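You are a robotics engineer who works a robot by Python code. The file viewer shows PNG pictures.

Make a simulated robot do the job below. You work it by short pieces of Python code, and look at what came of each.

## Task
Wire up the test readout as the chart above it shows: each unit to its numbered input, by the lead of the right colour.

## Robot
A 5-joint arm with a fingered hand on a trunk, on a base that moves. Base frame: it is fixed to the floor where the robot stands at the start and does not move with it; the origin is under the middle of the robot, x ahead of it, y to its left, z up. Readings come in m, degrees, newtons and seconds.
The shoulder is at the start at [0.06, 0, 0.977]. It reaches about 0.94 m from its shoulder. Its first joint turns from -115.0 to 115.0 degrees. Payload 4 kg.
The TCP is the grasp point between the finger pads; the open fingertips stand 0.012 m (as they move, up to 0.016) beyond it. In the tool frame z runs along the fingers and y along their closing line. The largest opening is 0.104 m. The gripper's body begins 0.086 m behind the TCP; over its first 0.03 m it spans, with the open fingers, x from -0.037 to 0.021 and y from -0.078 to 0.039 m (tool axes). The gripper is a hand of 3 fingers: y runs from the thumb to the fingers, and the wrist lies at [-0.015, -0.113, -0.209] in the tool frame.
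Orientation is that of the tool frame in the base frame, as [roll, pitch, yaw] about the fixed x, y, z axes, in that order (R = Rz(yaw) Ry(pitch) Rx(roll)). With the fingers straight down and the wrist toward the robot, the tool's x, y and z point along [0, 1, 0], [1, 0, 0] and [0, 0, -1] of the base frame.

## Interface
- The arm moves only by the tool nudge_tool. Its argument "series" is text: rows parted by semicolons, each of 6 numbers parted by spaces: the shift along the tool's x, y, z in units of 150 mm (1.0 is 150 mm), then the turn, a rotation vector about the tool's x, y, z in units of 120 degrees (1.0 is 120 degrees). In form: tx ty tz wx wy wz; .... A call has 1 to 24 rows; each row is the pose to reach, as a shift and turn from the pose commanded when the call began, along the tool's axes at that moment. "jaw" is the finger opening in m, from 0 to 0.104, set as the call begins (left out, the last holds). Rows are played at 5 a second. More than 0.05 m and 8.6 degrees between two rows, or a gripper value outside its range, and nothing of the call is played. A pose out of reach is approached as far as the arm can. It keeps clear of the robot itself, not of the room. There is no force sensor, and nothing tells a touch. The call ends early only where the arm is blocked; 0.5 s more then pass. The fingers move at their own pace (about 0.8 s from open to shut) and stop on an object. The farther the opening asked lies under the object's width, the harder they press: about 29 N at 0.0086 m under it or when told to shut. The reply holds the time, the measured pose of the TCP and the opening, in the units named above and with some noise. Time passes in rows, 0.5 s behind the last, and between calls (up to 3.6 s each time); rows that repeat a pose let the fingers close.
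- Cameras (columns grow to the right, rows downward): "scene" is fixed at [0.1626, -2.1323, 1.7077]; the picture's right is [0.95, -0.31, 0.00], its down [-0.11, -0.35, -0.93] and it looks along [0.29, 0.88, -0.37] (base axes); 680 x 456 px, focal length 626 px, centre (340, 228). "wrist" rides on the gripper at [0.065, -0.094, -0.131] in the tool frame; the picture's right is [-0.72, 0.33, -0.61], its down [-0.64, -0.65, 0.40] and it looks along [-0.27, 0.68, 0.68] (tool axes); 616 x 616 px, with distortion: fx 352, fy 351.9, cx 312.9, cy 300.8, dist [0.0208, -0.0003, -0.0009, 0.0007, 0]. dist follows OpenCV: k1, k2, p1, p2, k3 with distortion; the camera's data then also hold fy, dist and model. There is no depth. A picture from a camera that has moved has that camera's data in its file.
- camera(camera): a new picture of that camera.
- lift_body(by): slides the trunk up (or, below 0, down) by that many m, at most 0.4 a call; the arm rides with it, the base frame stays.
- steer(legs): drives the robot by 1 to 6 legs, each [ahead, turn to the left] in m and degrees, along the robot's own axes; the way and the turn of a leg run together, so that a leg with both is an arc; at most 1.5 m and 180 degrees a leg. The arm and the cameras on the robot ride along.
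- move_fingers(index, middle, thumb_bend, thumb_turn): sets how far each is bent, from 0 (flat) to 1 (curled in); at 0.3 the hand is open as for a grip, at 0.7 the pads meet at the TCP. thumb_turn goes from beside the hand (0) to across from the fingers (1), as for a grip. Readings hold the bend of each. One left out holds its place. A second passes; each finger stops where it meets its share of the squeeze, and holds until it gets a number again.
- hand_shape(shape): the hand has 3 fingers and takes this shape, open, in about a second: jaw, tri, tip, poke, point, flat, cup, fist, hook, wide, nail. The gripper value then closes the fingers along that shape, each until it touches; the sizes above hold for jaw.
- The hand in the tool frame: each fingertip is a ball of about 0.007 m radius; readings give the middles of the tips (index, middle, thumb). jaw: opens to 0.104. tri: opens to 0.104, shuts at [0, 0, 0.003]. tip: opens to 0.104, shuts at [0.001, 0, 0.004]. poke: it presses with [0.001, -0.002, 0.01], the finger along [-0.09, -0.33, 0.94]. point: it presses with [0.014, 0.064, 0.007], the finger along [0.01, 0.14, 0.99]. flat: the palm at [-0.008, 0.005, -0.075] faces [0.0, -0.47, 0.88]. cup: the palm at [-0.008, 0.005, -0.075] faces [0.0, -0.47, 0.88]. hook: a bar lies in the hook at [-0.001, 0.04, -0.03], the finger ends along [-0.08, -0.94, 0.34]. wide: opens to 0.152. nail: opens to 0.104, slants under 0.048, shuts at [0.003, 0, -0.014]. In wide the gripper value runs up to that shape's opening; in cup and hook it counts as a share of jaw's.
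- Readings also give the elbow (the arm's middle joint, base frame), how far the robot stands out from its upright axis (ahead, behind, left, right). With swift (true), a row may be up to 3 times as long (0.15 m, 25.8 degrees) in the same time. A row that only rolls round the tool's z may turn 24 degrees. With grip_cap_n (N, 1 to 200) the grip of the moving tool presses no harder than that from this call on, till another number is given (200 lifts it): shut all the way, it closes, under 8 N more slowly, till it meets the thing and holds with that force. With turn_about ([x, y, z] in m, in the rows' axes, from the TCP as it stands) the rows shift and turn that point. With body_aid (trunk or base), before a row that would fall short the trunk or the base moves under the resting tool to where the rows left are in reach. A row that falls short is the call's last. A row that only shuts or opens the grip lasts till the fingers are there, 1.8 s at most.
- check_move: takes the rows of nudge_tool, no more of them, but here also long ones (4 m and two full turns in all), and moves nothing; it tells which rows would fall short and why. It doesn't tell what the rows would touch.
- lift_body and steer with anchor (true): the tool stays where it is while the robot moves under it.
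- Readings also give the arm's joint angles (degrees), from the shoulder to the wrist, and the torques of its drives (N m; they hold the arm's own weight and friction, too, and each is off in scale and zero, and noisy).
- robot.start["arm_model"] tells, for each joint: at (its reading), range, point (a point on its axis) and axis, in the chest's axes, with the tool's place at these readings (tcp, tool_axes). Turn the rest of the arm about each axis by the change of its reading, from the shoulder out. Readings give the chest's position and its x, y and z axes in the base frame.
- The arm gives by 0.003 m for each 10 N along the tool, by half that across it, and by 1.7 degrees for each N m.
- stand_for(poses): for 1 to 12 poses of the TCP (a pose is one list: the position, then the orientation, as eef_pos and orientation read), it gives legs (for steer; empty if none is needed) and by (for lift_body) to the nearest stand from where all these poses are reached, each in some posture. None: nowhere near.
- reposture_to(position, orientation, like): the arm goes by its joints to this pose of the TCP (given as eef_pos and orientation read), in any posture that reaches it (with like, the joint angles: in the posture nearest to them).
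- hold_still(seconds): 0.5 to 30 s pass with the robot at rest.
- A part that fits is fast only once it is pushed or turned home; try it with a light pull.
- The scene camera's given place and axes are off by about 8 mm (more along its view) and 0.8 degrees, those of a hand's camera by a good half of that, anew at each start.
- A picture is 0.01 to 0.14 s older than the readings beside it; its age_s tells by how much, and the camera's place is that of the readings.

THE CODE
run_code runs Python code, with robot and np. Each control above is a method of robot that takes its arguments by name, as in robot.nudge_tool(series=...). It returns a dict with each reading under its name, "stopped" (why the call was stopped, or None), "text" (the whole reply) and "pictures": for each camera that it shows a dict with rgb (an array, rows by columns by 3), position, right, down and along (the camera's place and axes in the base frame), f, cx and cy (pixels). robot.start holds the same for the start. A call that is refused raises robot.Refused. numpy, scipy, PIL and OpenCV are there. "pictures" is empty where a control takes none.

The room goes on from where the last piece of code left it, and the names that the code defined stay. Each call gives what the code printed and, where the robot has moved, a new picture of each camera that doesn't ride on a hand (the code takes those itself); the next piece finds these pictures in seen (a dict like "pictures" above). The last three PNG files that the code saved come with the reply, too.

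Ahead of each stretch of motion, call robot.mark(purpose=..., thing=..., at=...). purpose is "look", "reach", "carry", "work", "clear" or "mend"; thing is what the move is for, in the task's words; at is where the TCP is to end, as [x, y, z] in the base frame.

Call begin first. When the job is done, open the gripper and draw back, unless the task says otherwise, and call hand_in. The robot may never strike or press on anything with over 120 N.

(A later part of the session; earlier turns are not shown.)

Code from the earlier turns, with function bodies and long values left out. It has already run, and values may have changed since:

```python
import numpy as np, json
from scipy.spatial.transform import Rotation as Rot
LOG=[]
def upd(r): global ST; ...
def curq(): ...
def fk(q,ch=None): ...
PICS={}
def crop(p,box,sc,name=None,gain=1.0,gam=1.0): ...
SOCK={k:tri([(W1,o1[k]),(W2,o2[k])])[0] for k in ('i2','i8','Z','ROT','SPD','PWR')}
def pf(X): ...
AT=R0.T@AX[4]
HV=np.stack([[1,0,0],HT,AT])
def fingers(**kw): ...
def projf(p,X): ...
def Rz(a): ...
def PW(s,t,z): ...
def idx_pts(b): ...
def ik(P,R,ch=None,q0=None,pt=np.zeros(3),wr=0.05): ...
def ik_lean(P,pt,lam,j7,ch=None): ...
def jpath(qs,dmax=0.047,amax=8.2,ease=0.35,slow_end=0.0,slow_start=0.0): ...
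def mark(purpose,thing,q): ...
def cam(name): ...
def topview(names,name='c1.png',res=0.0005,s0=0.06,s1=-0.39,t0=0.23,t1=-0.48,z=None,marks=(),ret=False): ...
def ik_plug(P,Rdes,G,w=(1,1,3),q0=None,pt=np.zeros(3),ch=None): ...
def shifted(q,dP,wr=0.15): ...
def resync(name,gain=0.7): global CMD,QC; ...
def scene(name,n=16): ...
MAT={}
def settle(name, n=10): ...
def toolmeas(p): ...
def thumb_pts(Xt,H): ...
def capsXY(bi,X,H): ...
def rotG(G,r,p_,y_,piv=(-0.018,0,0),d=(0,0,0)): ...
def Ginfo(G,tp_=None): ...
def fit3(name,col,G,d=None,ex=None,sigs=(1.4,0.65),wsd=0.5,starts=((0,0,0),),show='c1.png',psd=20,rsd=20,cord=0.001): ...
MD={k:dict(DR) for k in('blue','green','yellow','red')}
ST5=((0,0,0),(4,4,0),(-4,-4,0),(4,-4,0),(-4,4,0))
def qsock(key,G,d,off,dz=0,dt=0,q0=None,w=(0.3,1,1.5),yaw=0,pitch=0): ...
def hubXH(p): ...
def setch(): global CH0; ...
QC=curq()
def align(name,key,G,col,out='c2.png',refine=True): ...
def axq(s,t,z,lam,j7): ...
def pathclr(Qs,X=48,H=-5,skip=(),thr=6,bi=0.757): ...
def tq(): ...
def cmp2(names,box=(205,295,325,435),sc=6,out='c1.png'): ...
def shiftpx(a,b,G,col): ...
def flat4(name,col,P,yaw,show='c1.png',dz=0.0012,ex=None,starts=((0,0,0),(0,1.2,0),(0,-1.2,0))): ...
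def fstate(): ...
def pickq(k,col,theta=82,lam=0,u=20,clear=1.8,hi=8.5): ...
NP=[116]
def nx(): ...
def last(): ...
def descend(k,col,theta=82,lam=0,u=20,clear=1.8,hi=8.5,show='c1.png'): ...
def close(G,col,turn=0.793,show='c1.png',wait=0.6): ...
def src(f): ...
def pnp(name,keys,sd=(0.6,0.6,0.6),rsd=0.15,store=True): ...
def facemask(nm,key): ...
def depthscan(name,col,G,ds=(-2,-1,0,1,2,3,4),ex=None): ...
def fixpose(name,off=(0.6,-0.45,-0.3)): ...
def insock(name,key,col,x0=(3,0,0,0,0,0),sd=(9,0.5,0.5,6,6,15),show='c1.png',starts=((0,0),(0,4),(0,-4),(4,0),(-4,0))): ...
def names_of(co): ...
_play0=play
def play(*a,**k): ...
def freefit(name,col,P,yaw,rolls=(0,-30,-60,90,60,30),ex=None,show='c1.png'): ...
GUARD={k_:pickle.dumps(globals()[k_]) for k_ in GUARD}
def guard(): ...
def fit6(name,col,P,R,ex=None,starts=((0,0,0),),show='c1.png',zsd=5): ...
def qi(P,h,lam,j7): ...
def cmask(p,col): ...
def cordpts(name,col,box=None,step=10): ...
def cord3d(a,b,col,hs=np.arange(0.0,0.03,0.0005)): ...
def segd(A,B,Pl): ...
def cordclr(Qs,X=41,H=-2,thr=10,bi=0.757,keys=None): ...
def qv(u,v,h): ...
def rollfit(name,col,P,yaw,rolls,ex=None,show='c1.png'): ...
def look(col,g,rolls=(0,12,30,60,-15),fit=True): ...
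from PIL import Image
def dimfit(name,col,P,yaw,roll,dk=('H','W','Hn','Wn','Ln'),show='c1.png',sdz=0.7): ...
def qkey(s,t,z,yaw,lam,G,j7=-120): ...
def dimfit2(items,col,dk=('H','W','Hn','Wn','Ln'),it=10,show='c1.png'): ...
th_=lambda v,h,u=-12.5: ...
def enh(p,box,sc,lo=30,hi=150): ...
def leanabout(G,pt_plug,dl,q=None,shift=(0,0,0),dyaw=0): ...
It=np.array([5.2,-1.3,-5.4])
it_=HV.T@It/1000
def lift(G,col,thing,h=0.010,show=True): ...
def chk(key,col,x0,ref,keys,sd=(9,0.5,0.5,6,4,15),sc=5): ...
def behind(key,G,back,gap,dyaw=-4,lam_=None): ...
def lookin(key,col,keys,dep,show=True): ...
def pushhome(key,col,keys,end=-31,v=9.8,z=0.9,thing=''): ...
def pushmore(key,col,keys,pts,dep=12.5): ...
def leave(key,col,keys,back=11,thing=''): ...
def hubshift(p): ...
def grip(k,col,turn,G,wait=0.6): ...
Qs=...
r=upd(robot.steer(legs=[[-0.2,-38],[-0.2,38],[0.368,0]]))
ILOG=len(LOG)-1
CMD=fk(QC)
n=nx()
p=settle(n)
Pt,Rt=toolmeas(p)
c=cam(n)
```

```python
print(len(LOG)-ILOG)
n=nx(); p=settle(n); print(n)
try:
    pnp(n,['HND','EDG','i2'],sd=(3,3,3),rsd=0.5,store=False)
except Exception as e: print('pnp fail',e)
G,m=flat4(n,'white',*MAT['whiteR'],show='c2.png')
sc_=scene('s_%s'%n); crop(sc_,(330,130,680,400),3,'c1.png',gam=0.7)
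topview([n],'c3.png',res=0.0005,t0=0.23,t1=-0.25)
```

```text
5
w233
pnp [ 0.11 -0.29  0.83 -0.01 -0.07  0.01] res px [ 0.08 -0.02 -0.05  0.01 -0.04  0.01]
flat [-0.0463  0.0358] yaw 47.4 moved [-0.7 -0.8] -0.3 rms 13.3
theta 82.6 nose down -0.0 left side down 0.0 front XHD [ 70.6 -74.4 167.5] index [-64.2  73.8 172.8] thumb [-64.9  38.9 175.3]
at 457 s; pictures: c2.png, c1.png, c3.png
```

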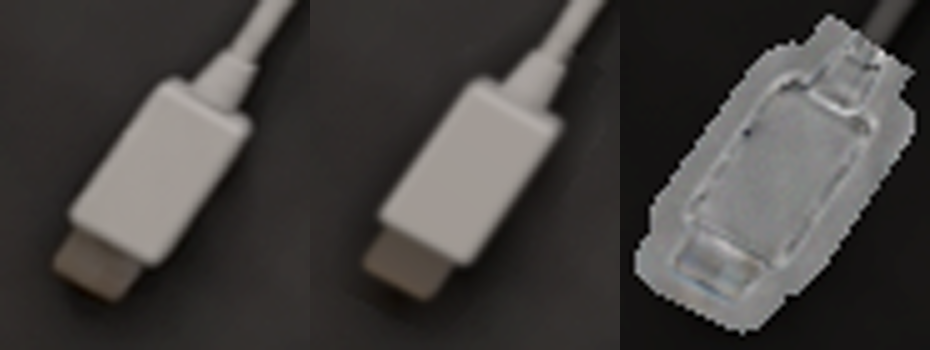

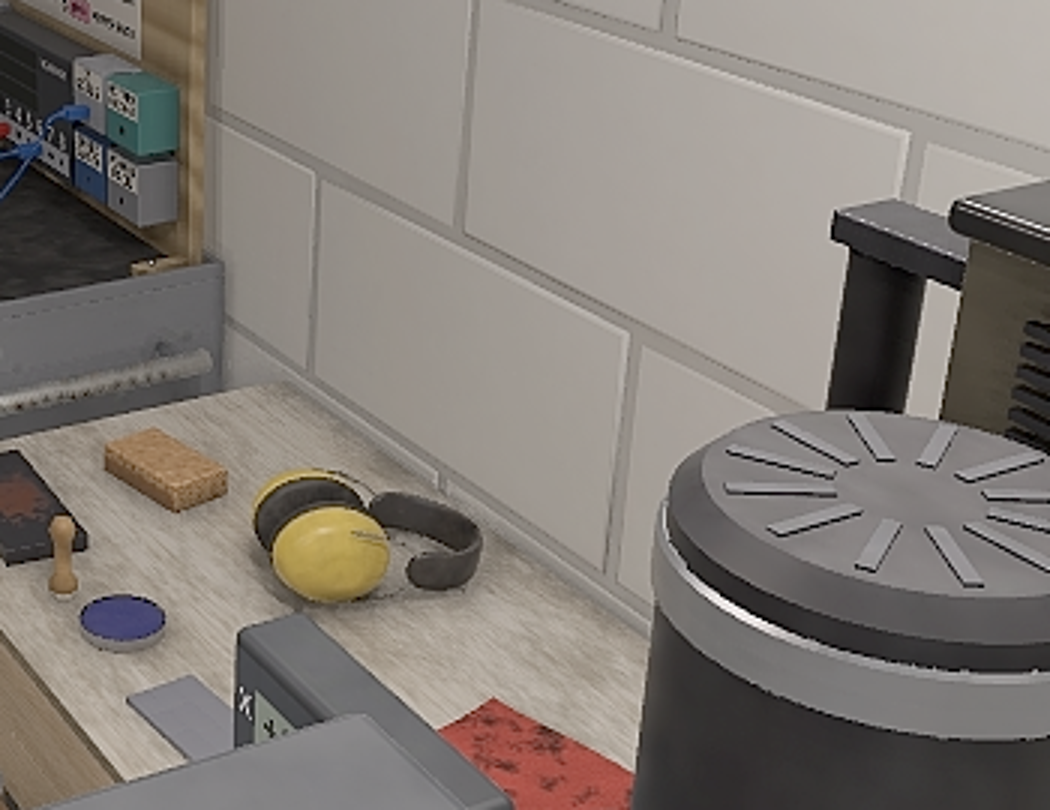

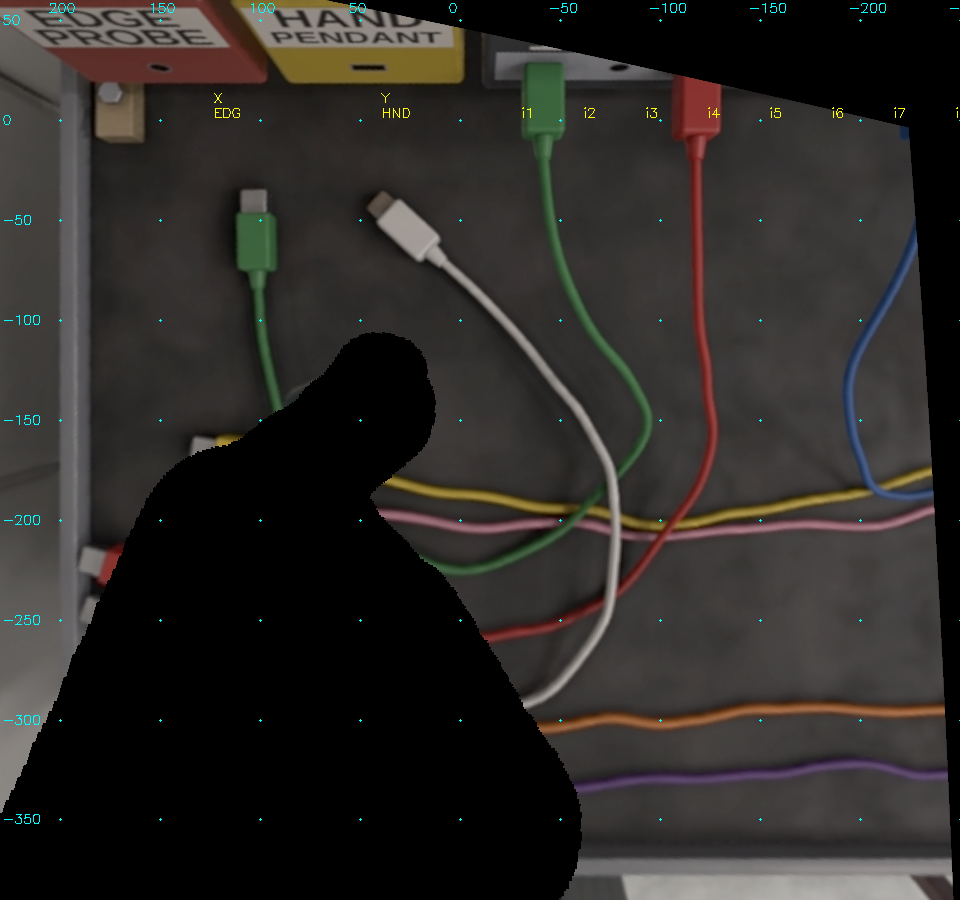

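```python
MAT['whiteR']=m
def Gof(q,k):
    P_,R_=fk(q); return (R_.T@(MAT[k][0]-P_),R_.T@Rz(MAT[k][1]))
for th in (78,80,82):
  for lam_ in (0,3,6):
    q=pickq('whiteR','white',th,lam_,19.5,1.3,8.4); G_=Gof(q,'whiteR')
    qs,e=qsock('i7',G_,MD['white'],0.0,q0=[15,40,70,70,168])
    a=G_[1].T@AT
    print(th,lam_,q.round(1),'nose down %.1f left down %.1f'%tuple(np.degrees(np.arcsin(a[:2]))),'| i7',qs.round(1),'lam %.1f'%(180-qs[1:4].sum()),e,pathclr([qs],34,-4,thr=6), 'pick clr',pathclr([q],42,-5,thr=6))
print(It,it_,fstate())
```

```text
78 0 [ -8.3  50.8  87.1  42.1 153.1] nose down 0.0 left down -0.0 | i7 [ 12.8  52.7  71.   56.3 170.8] lam -0.0 [0.  0.  8.6] [(4.2, 'idx1', 'in i6', 0)] pick clr [(1.0, 'idx1', 'whiteR', 0), (1.3, 'th1', 'mat', 0), (1.6, 'idx1', 'mat', 0), (1.8, 'th1', 'whiteR', 0), (2.9, 'idx2', 'mat', 0), (4.2, 'idx2', 'whiteR', 0), (5.7, 'idx2', 'whiteR.boot', 0), (5.9, 'idx1', 'whiteR.boot', 0)]
78 3 [ -8.3  49.6  90.2  37.2 153.1] nose down 2.3 left down -1.9 | i7 [ 12.8  51.2  74.2  52.2 170.8] lam 2.4 [1.  0.1 8.6] [(4.2, 'idx1', 'in i6', 0)] pick clr [(1.0, 'idx1', 'whiteR', 0), (1.6, 'idx1', 'mat', 0), (1.9, 'th1', 'whiteR', 0), (2.2, 'idx2', 'mat', 0), (2.3, 'th1', 'mat', 0), (4.3, 'idx2', 'whiteR', 0), (5.8, 'idx2', 'whiteR.boot', 0), (5.9, 'idx1', 'whiteR.boot', 0), (5.9, 'mid3', 'mat', 0)]
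78 6 [ -8.3  48.5  93.1  32.3 152.9] nose down 4.7 left down -3.8 | i7 [ 12.8  49.8  77.2  48.1 170.8] lam 4.9 [2.  0.3 8.5] [(4.2, 'idx1', 'in i6', 0)] pick clr [(1.0, 'idx1', 'whiteR', 0), (1.5, 'idx2', 'mat', 0), (1.6, 'idx1', 'mat', 0), (2.0, 'th1', 'whiteR', 0), (3.3, 'th1', 'mat', 0), (3.6, 'mid3', 'mat', 0), (4.4, 'idx2', 'whiteR', 0), (4.4, 'mid2', 'mat', 0), (5.8, 'idx2', 'whiteR.boot', 0), (6.0, 'idx1', 'whiteR.boot', 0)]
80 0 [ -8.1  50.8  87.1  42.1 150.9] nose down 0.0 left down -0.0 | i7 [ 12.7  52.7  71.   56.3 170.8] lam -0.0 [0.  0.  6.7] [(3.1, 'idx1', 'in i6', 0)] pick clr [(1.0, 'idx1', 'whiteR', 0), (1.3, 'th1', 'mat', 0), (1.6, 'idx1', 'mat', 0), (1.9, 'th1', 'whiteR', 0), (2.9, 'idx2', 'mat', 0), (3.8, 'idx2', 'whiteR', 0), (5.2, 'idx2', 'whiteR.boot', 0), (5.7, 'idx1', 'whiteR.boot', 0)]
80 3 [ -8.1  49.6  90.2  37.2 150.9] nose down 2.3 left down -1.9 | i7 [ 12.7  51.2  74.1  52.2 170.8] lam 2.4 [1.1 0.1 6.7] [(3.1, 'idx1', 'in i6', 0)] pick clr [(1.0, 'idx1', 'whiteR', 0), (1.6, 'idx1', 'mat', 0), (2.0, 'th1', 'whiteR', 0), (2.2, 'idx2', 'mat', 0), (2.4, 'th1', 'mat', 0), (3.9, 'idx2', 'whiteR', 0), (5.2, 'idx2', 'whiteR.boot', 0), (5.7, 'idx1', 'whiteR.boot', 0), (5.9, 'mid3', 'mat', 0)]
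80 6 [ -8.1  48.5  93.1  32.3 150.8] nose down 4.7 left down -3.8 | i7 [ 12.7  49.8  77.1  48.2 170.8] lam 4.8 [2.2 0.2 6.6] [(3.1, 'idx1', 'in i6', 0)] pick clr [(1.0, 'idx1', 'whiteR', 0), (1.5, 'idx2', 'mat', 0), (1.6, 'idx1', 'mat', 0), (2.1, 'th1', 'whiteR', 0), (3.5, 'th1', 'mat', 0), (3.6, 'mid3', 'mat', 0), (4.0, 'idx2', 'whiteR', 0), (4.4, 'mid2', 'mat', 0), (5.3, 'idx2', 'whiteR.boot', 0), (5.7, 'idx1', 'whiteR.boot', 0)]
82 0 [ -8.   50.8  87.1  42.1 148.8] nose down 0.0 left down -0.0 | i7 [ 12.6  52.7  70.9  56.3 170.8] lam -0.0 [0.  0.  4.8] [(2.1, 'idx1', 'in i6', 0), (5.6, 'idx2', 'boot i6', 0), (6.0, 'idx1', 'boot i6', 0)] pick clr [(1.0, 'idx1', 'whiteR', 0), (1.3, 'th1', 'mat', 0), (1.6, 'idx1', 'mat', 0), (2.0, 'th1', 'whiteR', 0), (2.9, 'idx2', 'mat', 0), (3.4, 'idx2', 'whiteR', 0), (4.6, 'idx2', 'whiteR.boot', 0), (5.4, 'idx1', 'whiteR.boot', 0)]
82 3 [ -8.   49.6  90.2  37.2 148.7] nose down 2.3 left down -1.9 | i7 [ 12.6  51.3  74.1  52.3 170.8] lam 2.4 [1.2 0.1 4.8] [(2.1, 'idx1', 'in i6', 0), (5.6, 'idx2', 'boot i6', 0), (6.0, 'idx1', 'boot i6', 0)] pick clr [(1.0, 'idx1', 'whiteR', 0), (1.6, 'idx1', 'mat', 0), (2.2, 'th1', 'whiteR', 0), (2.3, 'idx2', 'mat', 0), (2.4, 'th1', 'mat', 0), (3.5, 'idx2', 'whiteR', 0), (4.7, 'idx2', 'whiteR.boot', 0), (5.4, 'idx1', 'whiteR.boot', 0), (5.9, 'mid3', 'mat', 0)]
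82 6 [ -8.   48.5  93.1  32.3 148.6] nose down 4.6 left down -3.8 | i7 [ 12.6  49.9  77.   48.3 170.8] lam 4.8 [2.4 0.2 4.7] [(2.1, 'idx1', 'in i6', 0), (5.6, 'idx2', 'boot i6', 0), (6.0, 'idx1', 'boot i6', 0)] pick clr [(1.0, 'idx1', 'whiteR', 0), (1.6, 'idx1', 'mat', 0), (1.6, 'idx2', 'mat', 0), (2.3, 'th1', 'whiteR', 0), (3.6, 'idx2', 'whiteR', 0), (3.6, 'mid3', 'mat', 0), (3.6, 'th1', 'mat', 0), (4.4, 'mid2', 'mat', 0), (4.7, 'idx2', 'whiteR.boot', 0), (5.4, 'idx1', 'whiteR.boot', 0)]
[ 5.2 -1.3 -5.4] [ 0.0052 -0.0043 -0.0035] ([0.75, 1.0, 0.74, 0.76], [[5.5, -1.2, -5.3], [40.2, -4.9, -7.7]])
at 457 s; pictures: none, as the robot has not moved
```

```python
resync(last())
qg=pickq('whiteR','white',80,3,20,1.3,8.4); qh=shifted(qg,[0,0,0.026])
Qs=jpath([QC,shifted(qg,[0,0,0.07]),qh],dmax=0.035,slow_end=0.012); print(len(Qs),pathclr(Qs,42,-5,thr=10),cordclr(Qs))
mark('reach','white lead, plug for input 7',qg); play(Qs)
n=nx(); p=settle(n); G,MAT['whiteR']=flat4(n,'white',*MAT['whiteR'],show='c2.png'); print(hubXH(p),fstate()); crop(p,(120,200,420,500),3,'c1.png',gam=0.65)
```

```text
7 [] []
t 459.1 rows 7 stopped None | err mm [-1.   1.   2.2] deg [-0.04  0.17 -0.12] | q [ -8.3  46.3  90.8  40.1 151.2] gap 0.0204
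settled after 4
flat [-0.047   0.0364] yaw 48.0 moved [-0.   0.9] 0.6 rms 15.4
theta 79.3 nose down 2.2 left side down -1.8 front XHD [ 17.6 -22.   25.3] index [-19.3  16.7  29.3] thumb [-22.2 -18.   32.8]
[40.3 -5.6] ([0.75, 1.0, 0.74, 0.76], [[5.5, -1.2, -5.3], [40.2, -4.9, -7.7]])
at 459 s; pictures: scene, c2.png, c1.png
```

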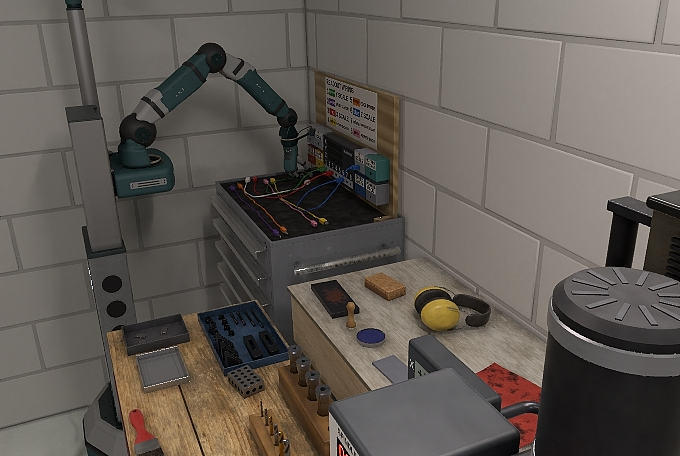

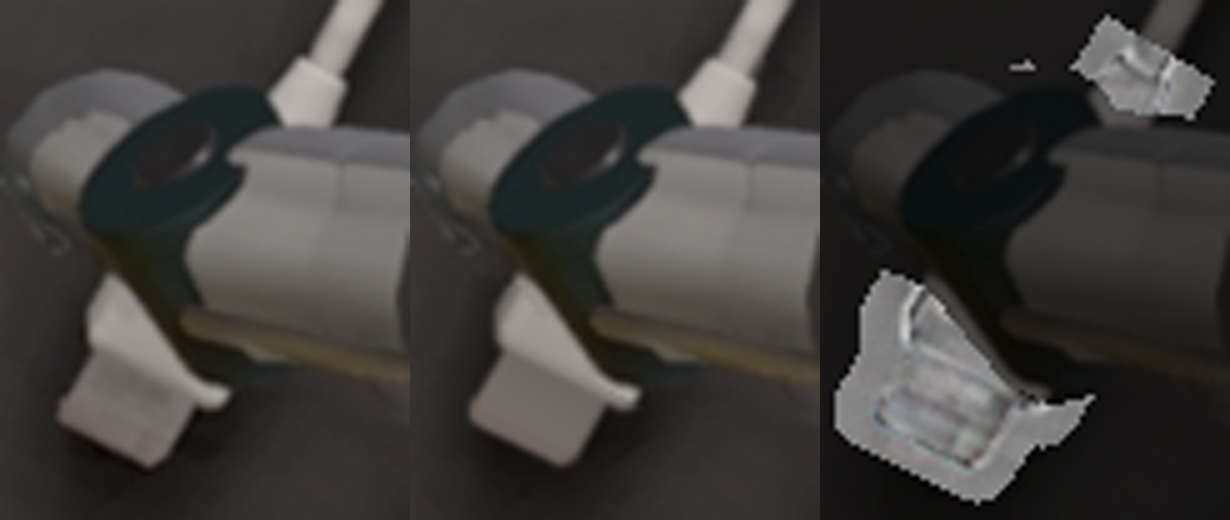

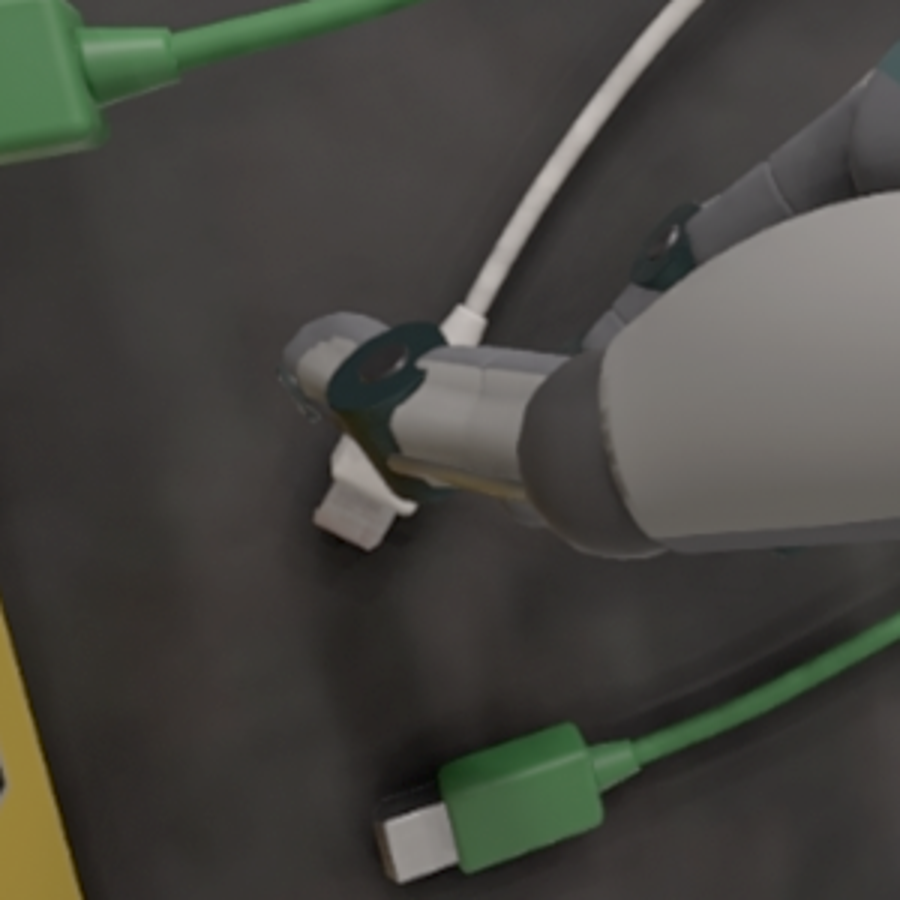

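```python
G=descend('whiteR','white',80,3,20,1.3,8.4,show='c2.png'); crop(PICS[last()],(180,270,340,450),5,'c1.png',gam=0.65)
```

```text
[ -8.1  49.5  90.4  37.1 150.3] [(1.0, 'idx1', 'whiteR', 3), (1.6, 'idx1', 'mat', 4), (2.0, 'th1', 'whiteR', 4), (2.2, 'idx2', 'mat', 4), (2.4, 'th1', 'mat', 4)]
t 460.6 rows 5 stopped None | err mm [ 0.  -0.4 -0.1] deg [-0.03 -0.01  0.02] | q [ -8.1  49.4  90.5  37.  150.2] gap 0.0204
[  1.02 -20.76  -5.83  -0.38  -0.2 ] ([0.75, 1.0, 0.74, 0.76], [[5.0, -2.1, -6.1], [40.2, -4.9, -7.7]])
settled after 2
flat [-0.0462  0.0365] yaw 47.8 moved [ 0.6 -0.4] -0.2 rms 13.4
theta 80.3 nose down 2.3 left side down -1.9 front XHD [ 18.  -24.   -2.5] index [-19.6  16.6   2.2] thumb [-22.8 -18.5   4.9]
[40.3 -5.6]
at 461 s; pictures: scene, c2.png, c1.png
```

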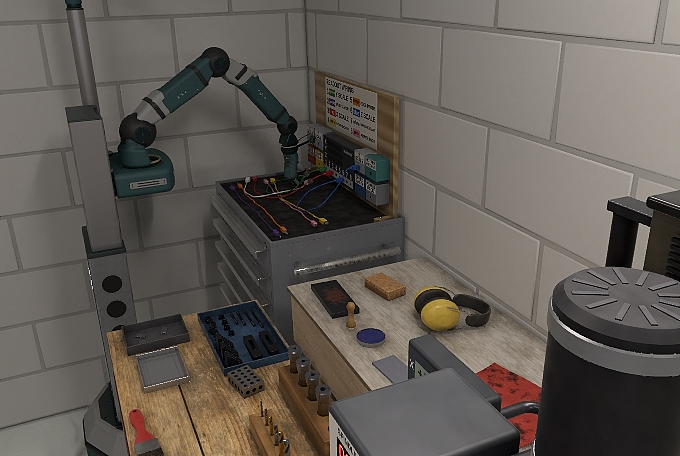

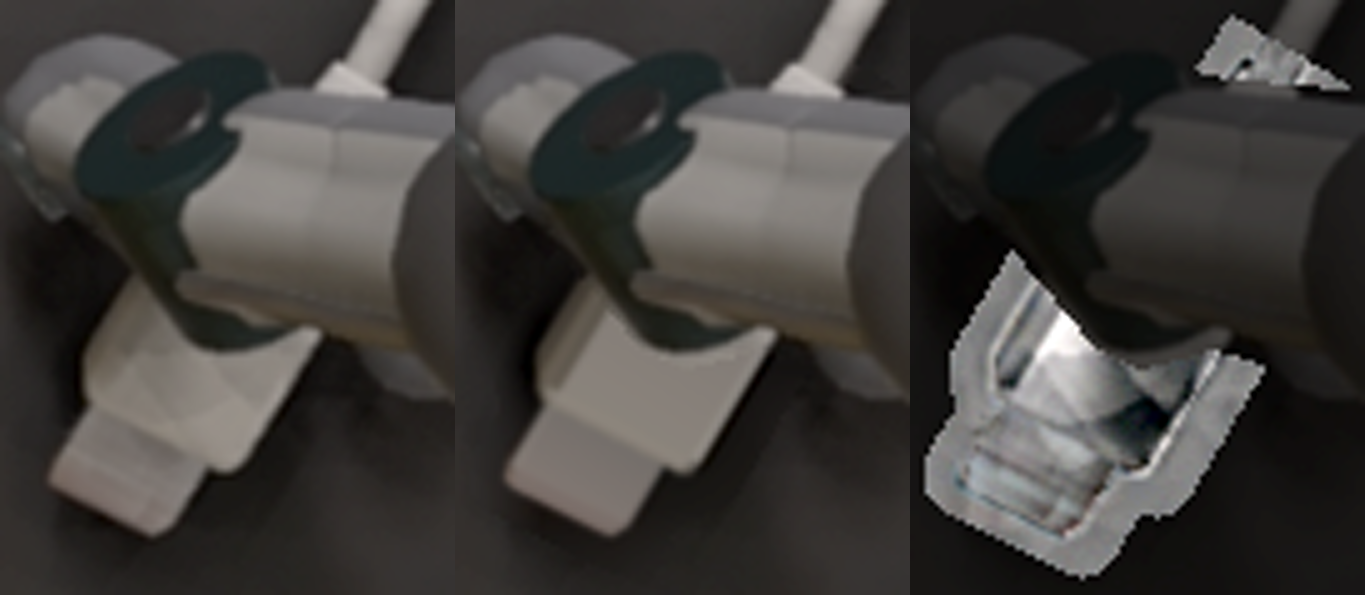

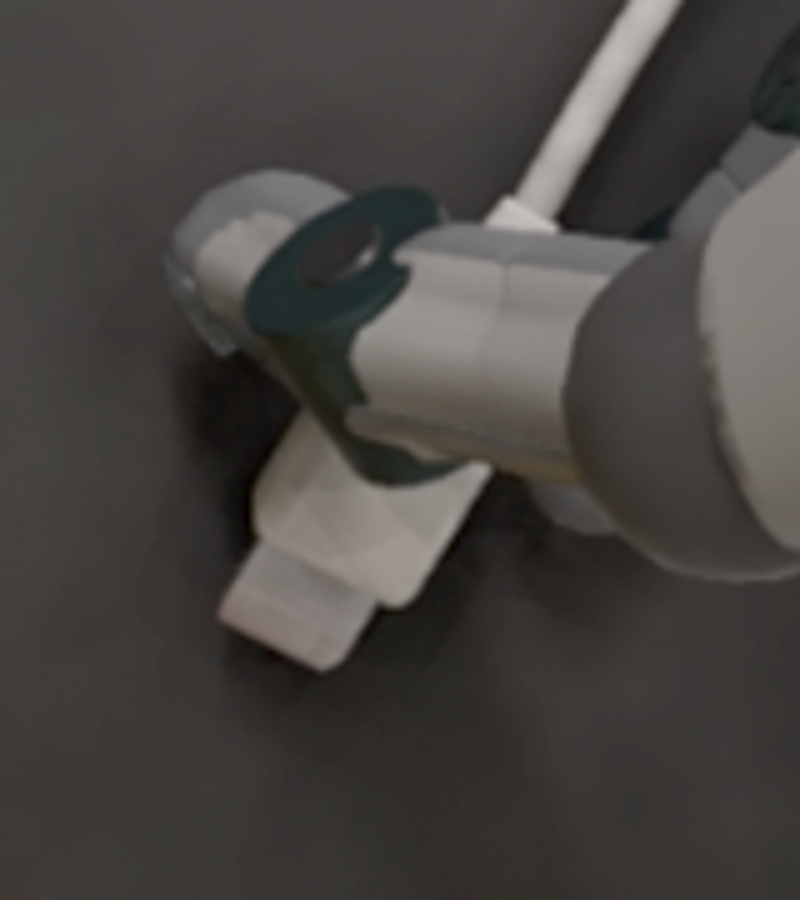

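```python
ref=last(); G0=G
Gc=close(G,'white',turn=0.785,show=None)
Gf,mm_=flat4(last(),'white',*MAT['whiteR'],show='c2.png'); cmp2([ref,last()],box=(195,290,325,435),sc=5)
```

```text
bend [0.75, 1.0, 0.72, 0.8] stopped None gap 0.0145 
 tips tool [[4.6, -4.3, -4.6], [-10.1, -6.6, -56.5], [34.1, -5.8, -2.5]] 
 XHD [[4.6, -0.7, -6.3], [-10.1, 28.7, -49.1], [34.1, -3.1, -5.5]]
([0.75, 1.0, 0.74, 0.81], [[3.8, -0.3, -5.5], [34.4, -3.2, -4.7]]) [  0.52 -19.56  -4.73  -0.08  -0.2 ]
settled after 2
hub [33.4 -5.4]
fit3 [-0.7  1.6 -0.7  8.3 -0.9  0.7] sd [0.1 0.1 0.3 0.9 0.8 0.2] rms 14.17 [(np.float64(14.17), [7.2, -1.1, 0.6]), (np.float64(14.17), [6.4, -0.9, 0.6])]
theta 85.8 nose down 1.6 left side down -10.0 front XHD [ 16.2 -22.1  -2.3] index [-20.9  14.2   0.2] thumb [-20.2 -16.2   4.8]
flat [-0.0482  0.0365] yaw 42.1 moved [-1.4  1.4] -5.6 rms 13.9
theta 86.0 nose down 2.6 left side down -1.7 front XHD [ 16.5 -22.2  -2.2] index [-21.   14.2   1.9] thumb [-20.3 -16.5   2. ]
at 462 s; pictures: scene, c2.png, c1.png
```

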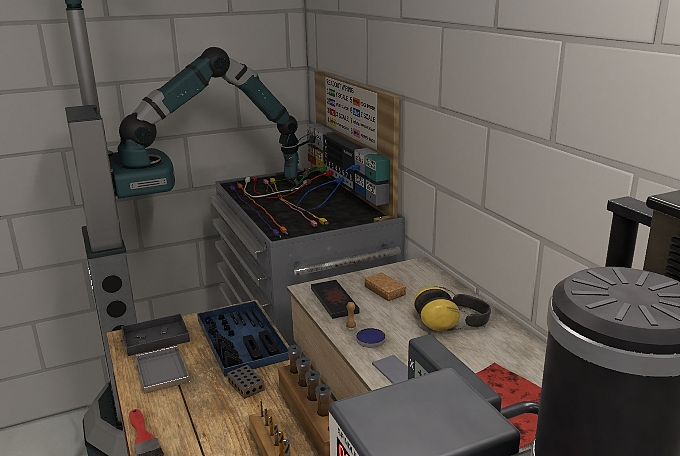

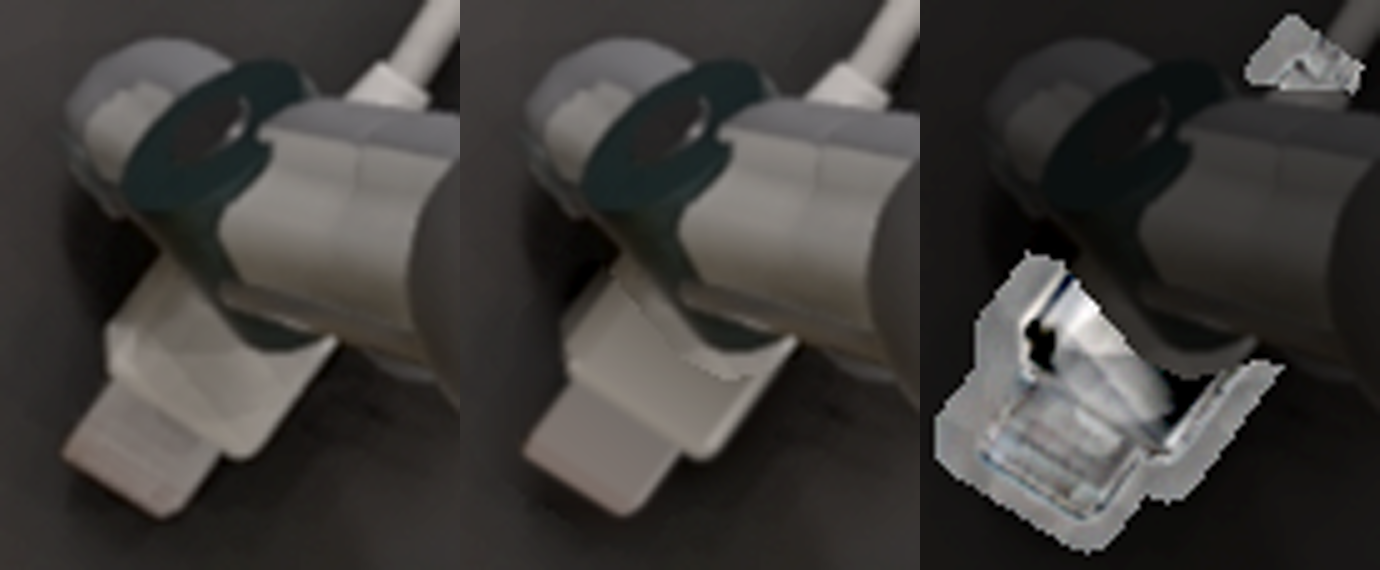

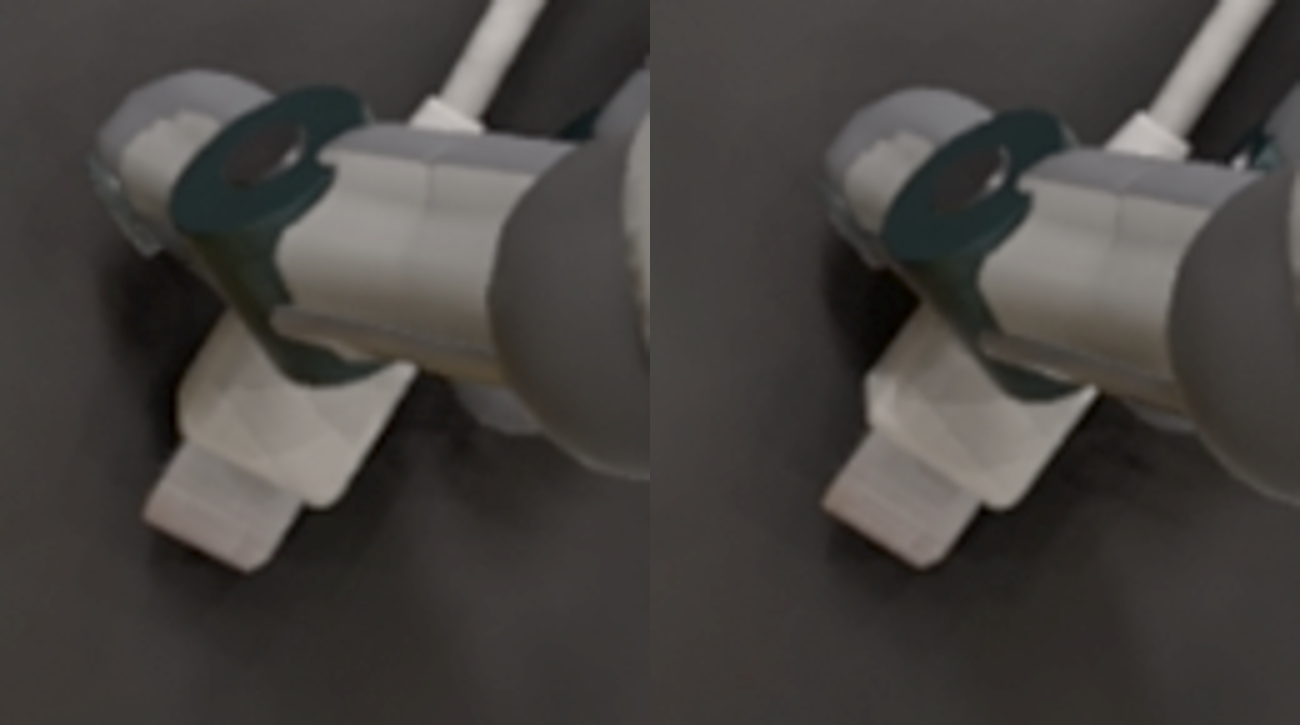

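```python
G=Gf; G1=lift(G,'white','white lead, plug for input 7')
```

```text
t 463.4 rows 4 stopped None | err mm [-0.5 -0.2 -0.9] deg [-0.01  0.    0.03] | q [ -8.1  48.3  90.7  38.  150.2] gap 0.0143
settled after 4
([0.77, 1.0, 0.65, 0.81], [[5.2, -3.9, -10.3], [33.4, -9.7, -9.6]]) hub [33.8 -9.4] slip [[3.9, -1.2], [-0.0, 2.5]]
fit3 [ 4.2  0.   0.5  3.7 -2.8  3.8] sd [0.1 0.1 0.2 0.7 0.7 0.2] rms 14.15 [(np.float64(14.15), [3.4, -2.9, 3.8]), (np.float64(14.17), [3.5, -4.2, 3.5])]
theta 82.3 nose down -0.4 left side down -5.6 front XHD [ 15.  -26.3  -3.4] index [-20.8  13.4   5.7] thumb [-18.9 -15.3   7.8]
at 464 s; pictures: scene, c2.png
```

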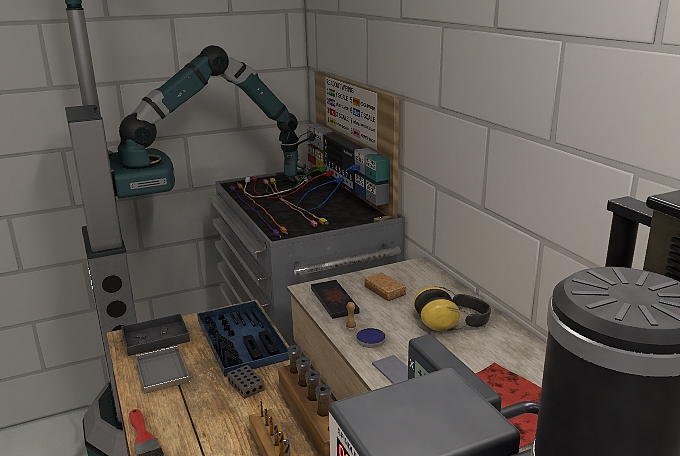

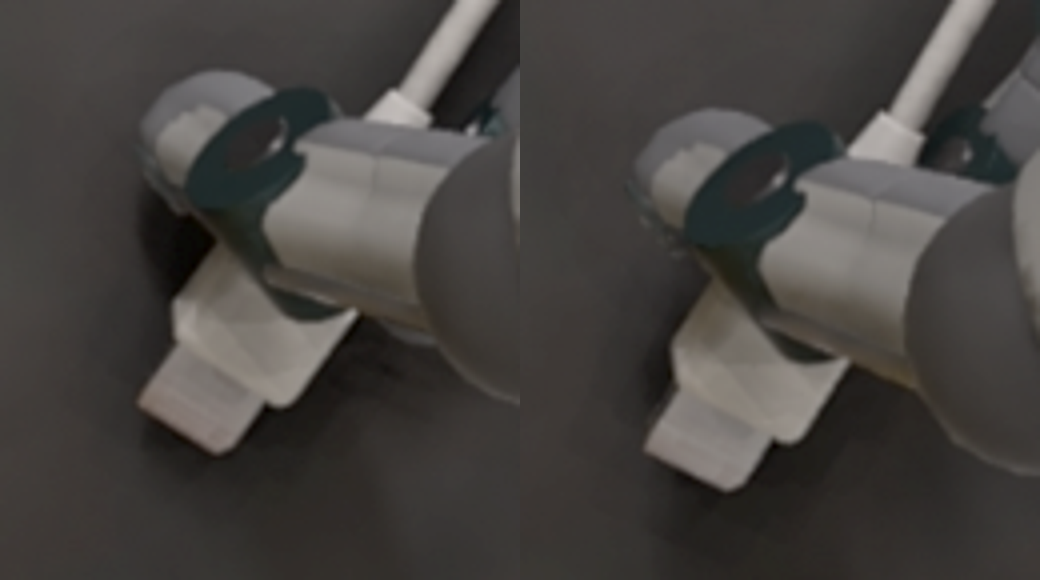

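```python
n=last(); _=flat4(n,'white',*mm_,show='c2.png')
ref2=n; n=nx(); p=settle(n); print(hubXH(p),np.array(p['st']['fingertips'])@HV.T*1000)
cmp2(['w%d'%(NP[0]-2),ref2,n],box=(150,250,350,470),sc=2.5,out='c1.png')
print([ (l['bend'],l['time_s']) for l in LOG[-6:]])
```

```text
flat [-0.0496  0.0389] yaw 45.5 moved [0.6 2.7] 3.4 rms 17.1
theta 82.5 nose down 2.4 left side down -1.8 front XHD [ 13.5 -22.3   6.9] index [-17.9  11.1  16.2] thumb [-15.8 -17.6  16.4]
[33.9 -9.3] [[  5.2     -3.8766 -10.309 ]
 [-10.1     28.7317 -49.0945]
 [ 33.4     -9.6983  -9.5629]]
[([0.75, 1.0, 0.74, 0.76], 456.7), ([0.75, 1.0, 0.74, 0.76], 459.1), ([0.75, 1.0, 0.74, 0.76], 460.6), ([0.75, 1.0, 0.72, 0.8], 461.8), ([0.75, 1.0, 0.74, 0.81], 462.4), ([0.77, 1.0, 0.65, 0.81], 463.4)]
at 464 s; pictures: c2.png, c1.png
```

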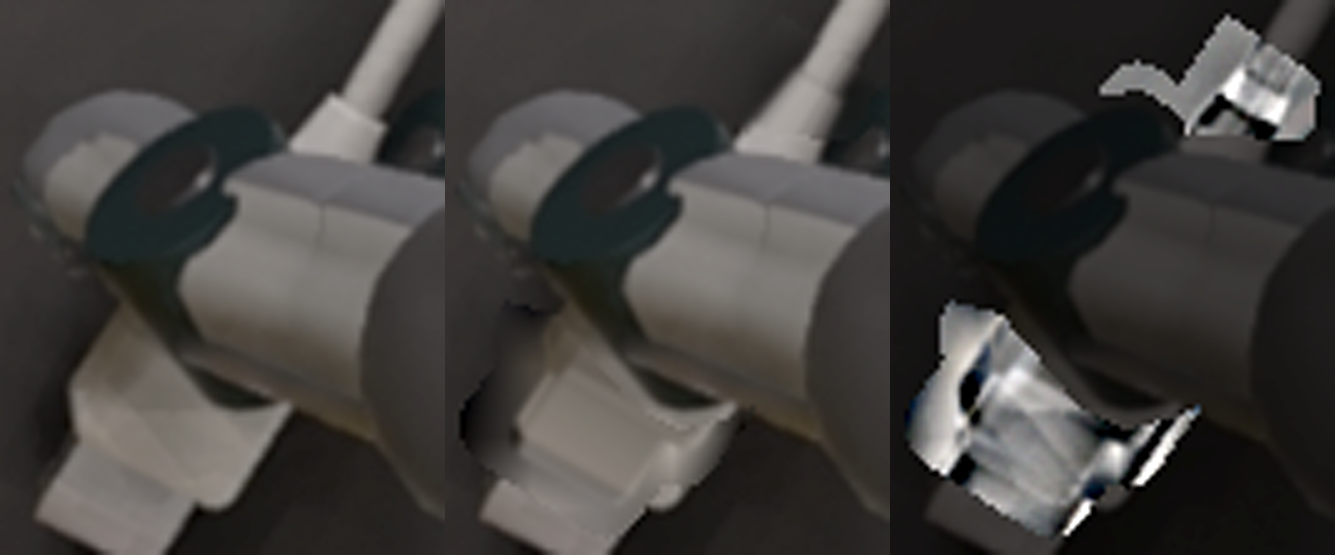

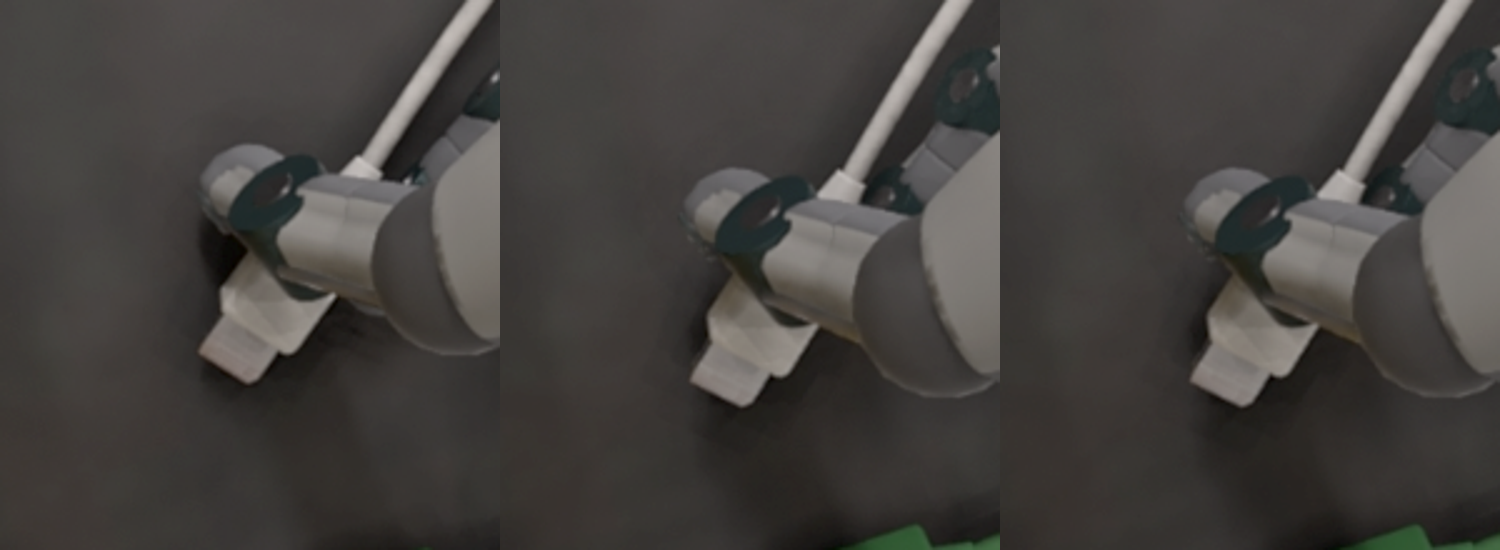

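```python
for w0 in (0,4.5):
    Gt=fit3(last(),'white',rotG(G1,0,0,0,d=(0,0,w0)),starts=ST5[:3],show='c2.png' if w0 else None,psd=6,rsd=8,wsd=5)
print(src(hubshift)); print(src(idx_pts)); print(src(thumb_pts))
```

```text
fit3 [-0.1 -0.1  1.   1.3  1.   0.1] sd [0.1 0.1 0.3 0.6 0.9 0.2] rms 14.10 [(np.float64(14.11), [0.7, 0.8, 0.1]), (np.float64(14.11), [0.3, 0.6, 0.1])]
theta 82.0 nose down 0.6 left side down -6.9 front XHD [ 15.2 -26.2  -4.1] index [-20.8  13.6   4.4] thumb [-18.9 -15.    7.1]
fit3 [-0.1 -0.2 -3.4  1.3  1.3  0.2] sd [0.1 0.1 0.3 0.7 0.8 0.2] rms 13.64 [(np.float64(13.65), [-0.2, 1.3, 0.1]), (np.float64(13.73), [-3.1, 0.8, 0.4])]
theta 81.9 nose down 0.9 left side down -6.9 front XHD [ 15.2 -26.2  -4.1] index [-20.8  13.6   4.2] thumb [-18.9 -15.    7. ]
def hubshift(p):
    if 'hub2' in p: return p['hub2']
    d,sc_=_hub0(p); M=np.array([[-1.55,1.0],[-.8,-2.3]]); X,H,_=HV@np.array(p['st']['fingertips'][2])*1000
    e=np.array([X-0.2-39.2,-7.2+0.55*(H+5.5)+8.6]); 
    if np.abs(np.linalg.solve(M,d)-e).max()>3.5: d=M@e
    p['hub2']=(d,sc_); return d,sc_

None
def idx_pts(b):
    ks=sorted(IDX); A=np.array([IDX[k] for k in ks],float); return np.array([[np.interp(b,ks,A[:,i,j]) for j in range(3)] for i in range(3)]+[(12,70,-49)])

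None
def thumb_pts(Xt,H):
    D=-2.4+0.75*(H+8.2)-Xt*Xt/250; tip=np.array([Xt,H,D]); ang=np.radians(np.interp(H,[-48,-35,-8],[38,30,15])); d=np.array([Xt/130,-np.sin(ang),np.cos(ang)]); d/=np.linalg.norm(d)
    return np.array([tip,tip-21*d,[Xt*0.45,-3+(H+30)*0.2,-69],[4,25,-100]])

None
at 464 s; pictures: c2.png
```

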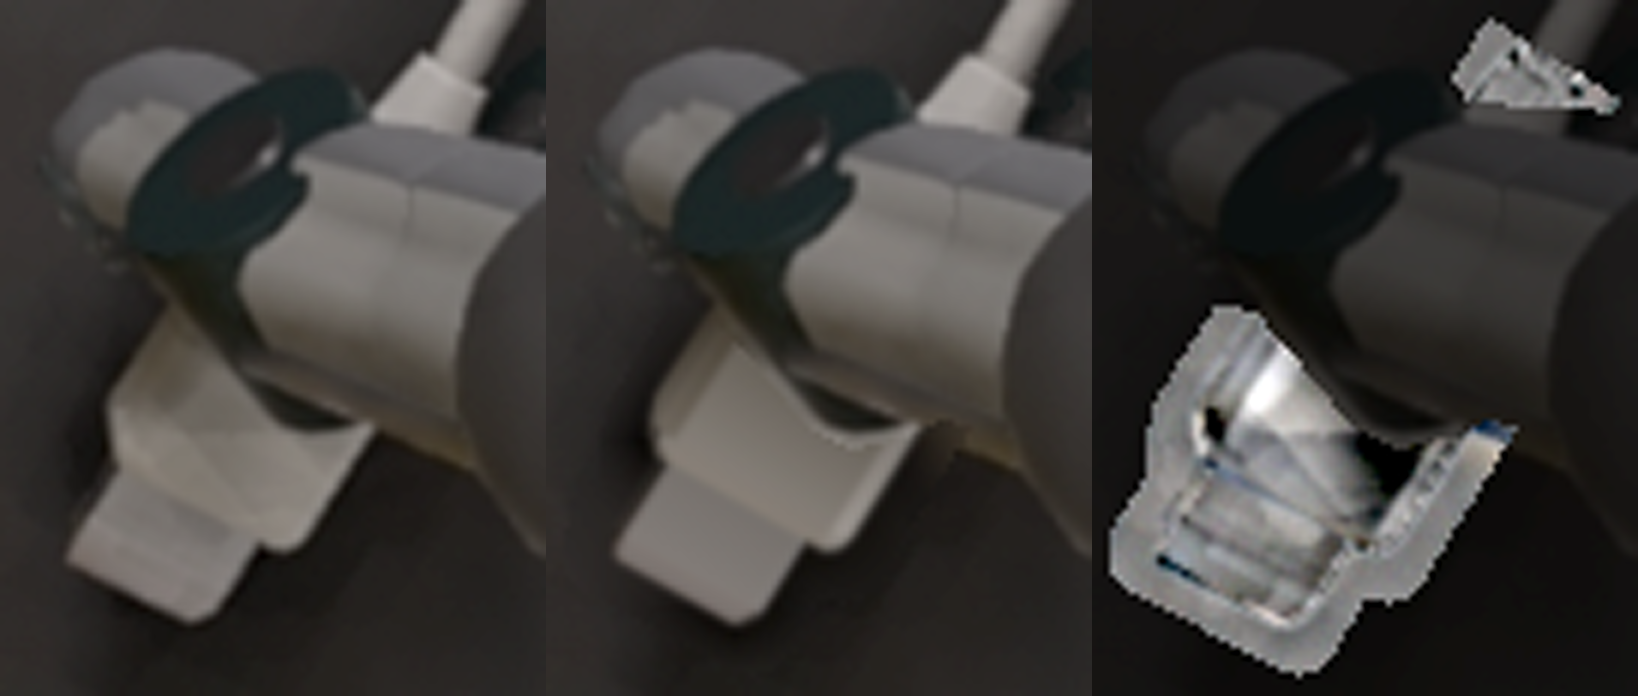

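```python
ref=last(); upd(robot.hold_still(seconds=0.5)); print(fstate(),tq()); n=nx(); p=settle(n); print(hubXH(p),shiftpx(ref,n,Gt,'white'))
Gt=fit3(n,'white',Gt,starts=ST5[:3],show=None,psd=6,rsd=8,wsd=3); cmp2([ref,n],box=(195,290,325,435),sc=5)
```

```text
([0.77, 1.0, 0.67, 0.83], [[4.9, -4.5, -10.9], [34.2, -6.3, -9.1]]) [  1.13 -21.48  -6.18  -0.39  -0.18]
settled after 2
[ 33.7 -10.5] [[-0.4, 0.3], [-0.4, -0.5]]
fit3 [-0.4 -0.  -0.5  0.5  3.1 -0.9] sd [0.1 0.1 0.4 0.7 0.7 0.2] rms 14.03 [(np.float64(14.04), [0.4, 2.4, -0.9]), (np.float64(14.04), [-0.6, 2.9, -0.9])]
theta 82.4 nose down 4.0 left side down -7.4 front XHD [ 15.4 -25.8  -2.7] index [-20.2  14.    5.1] thumb [-22.2 -15.3   6.9]
at 464 s; pictures: scene, c1.png
```

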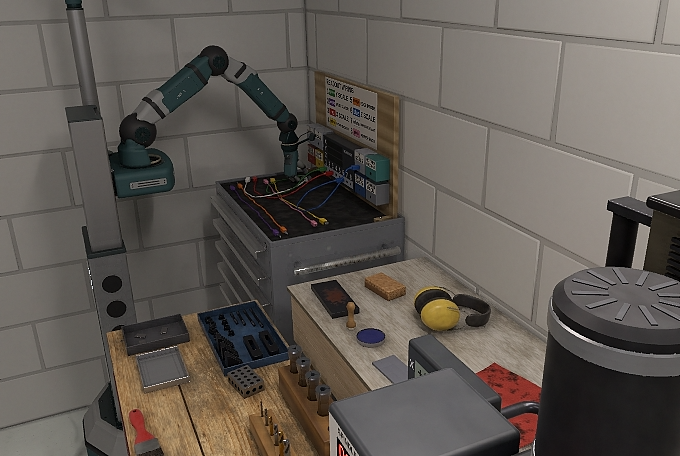

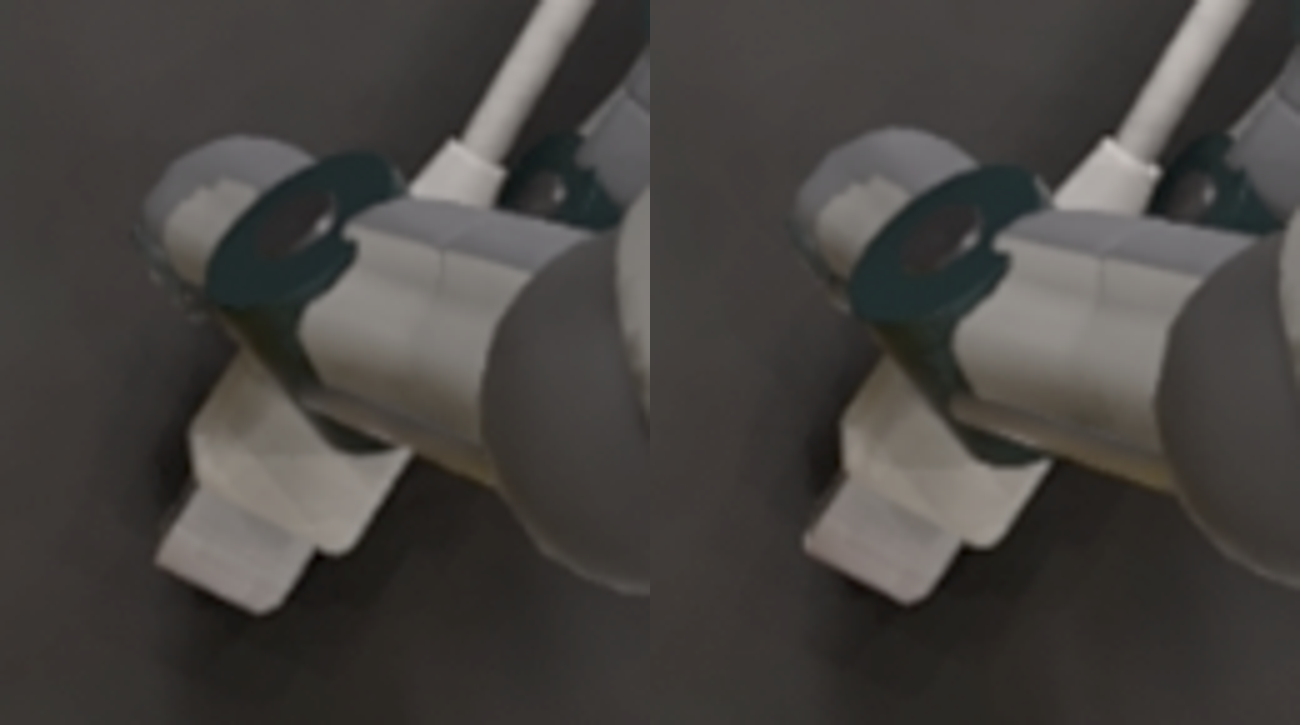

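```python
ref=last(); upd(robot.hold_still(seconds=1.5)); print(fstate(),tq()); n=nx(); p=settle(n); print(hubXH(p),shiftpx(ref,n,Gt,'white'))
Gt2=fit3(n,'white',Gt,starts=ST5[:3],show=None,psd=6,rsd=8,wsd=3); cmp2([ref,n],box=(195,290,325,435),sc=5)
```

```text
([0.77, 1.0, 0.48, 0.83], [[4.9, -4.5, -10.9], [34.2, -6.3, -9.1]]) [  1.07 -21.57  -6.2   -0.39  -0.22]
settled after 2
[ 34.1 -11. ] [[-0.0, 0.1], [0.0, -0.1]]
fit3 [-0.1 -0.1  0.4 -1.   1.  -0.1] sd [0.1 0.1 0.4 0.9 0.7 0.2] rms 14.07 [(np.float64(14.07), [-2.6, 0.7, -0.2]), (np.float64(14.07), [-0.6, 1.1, -0.0])]
theta 82.4 nose down 5.1 left side down -6.4 front XHD [ 15.5 -25.7  -2.7] index [-20.2  13.9   4.9] thumb [-22.2 -15.4   6.2]
at 466 s; pictures: scene, c1.png
```

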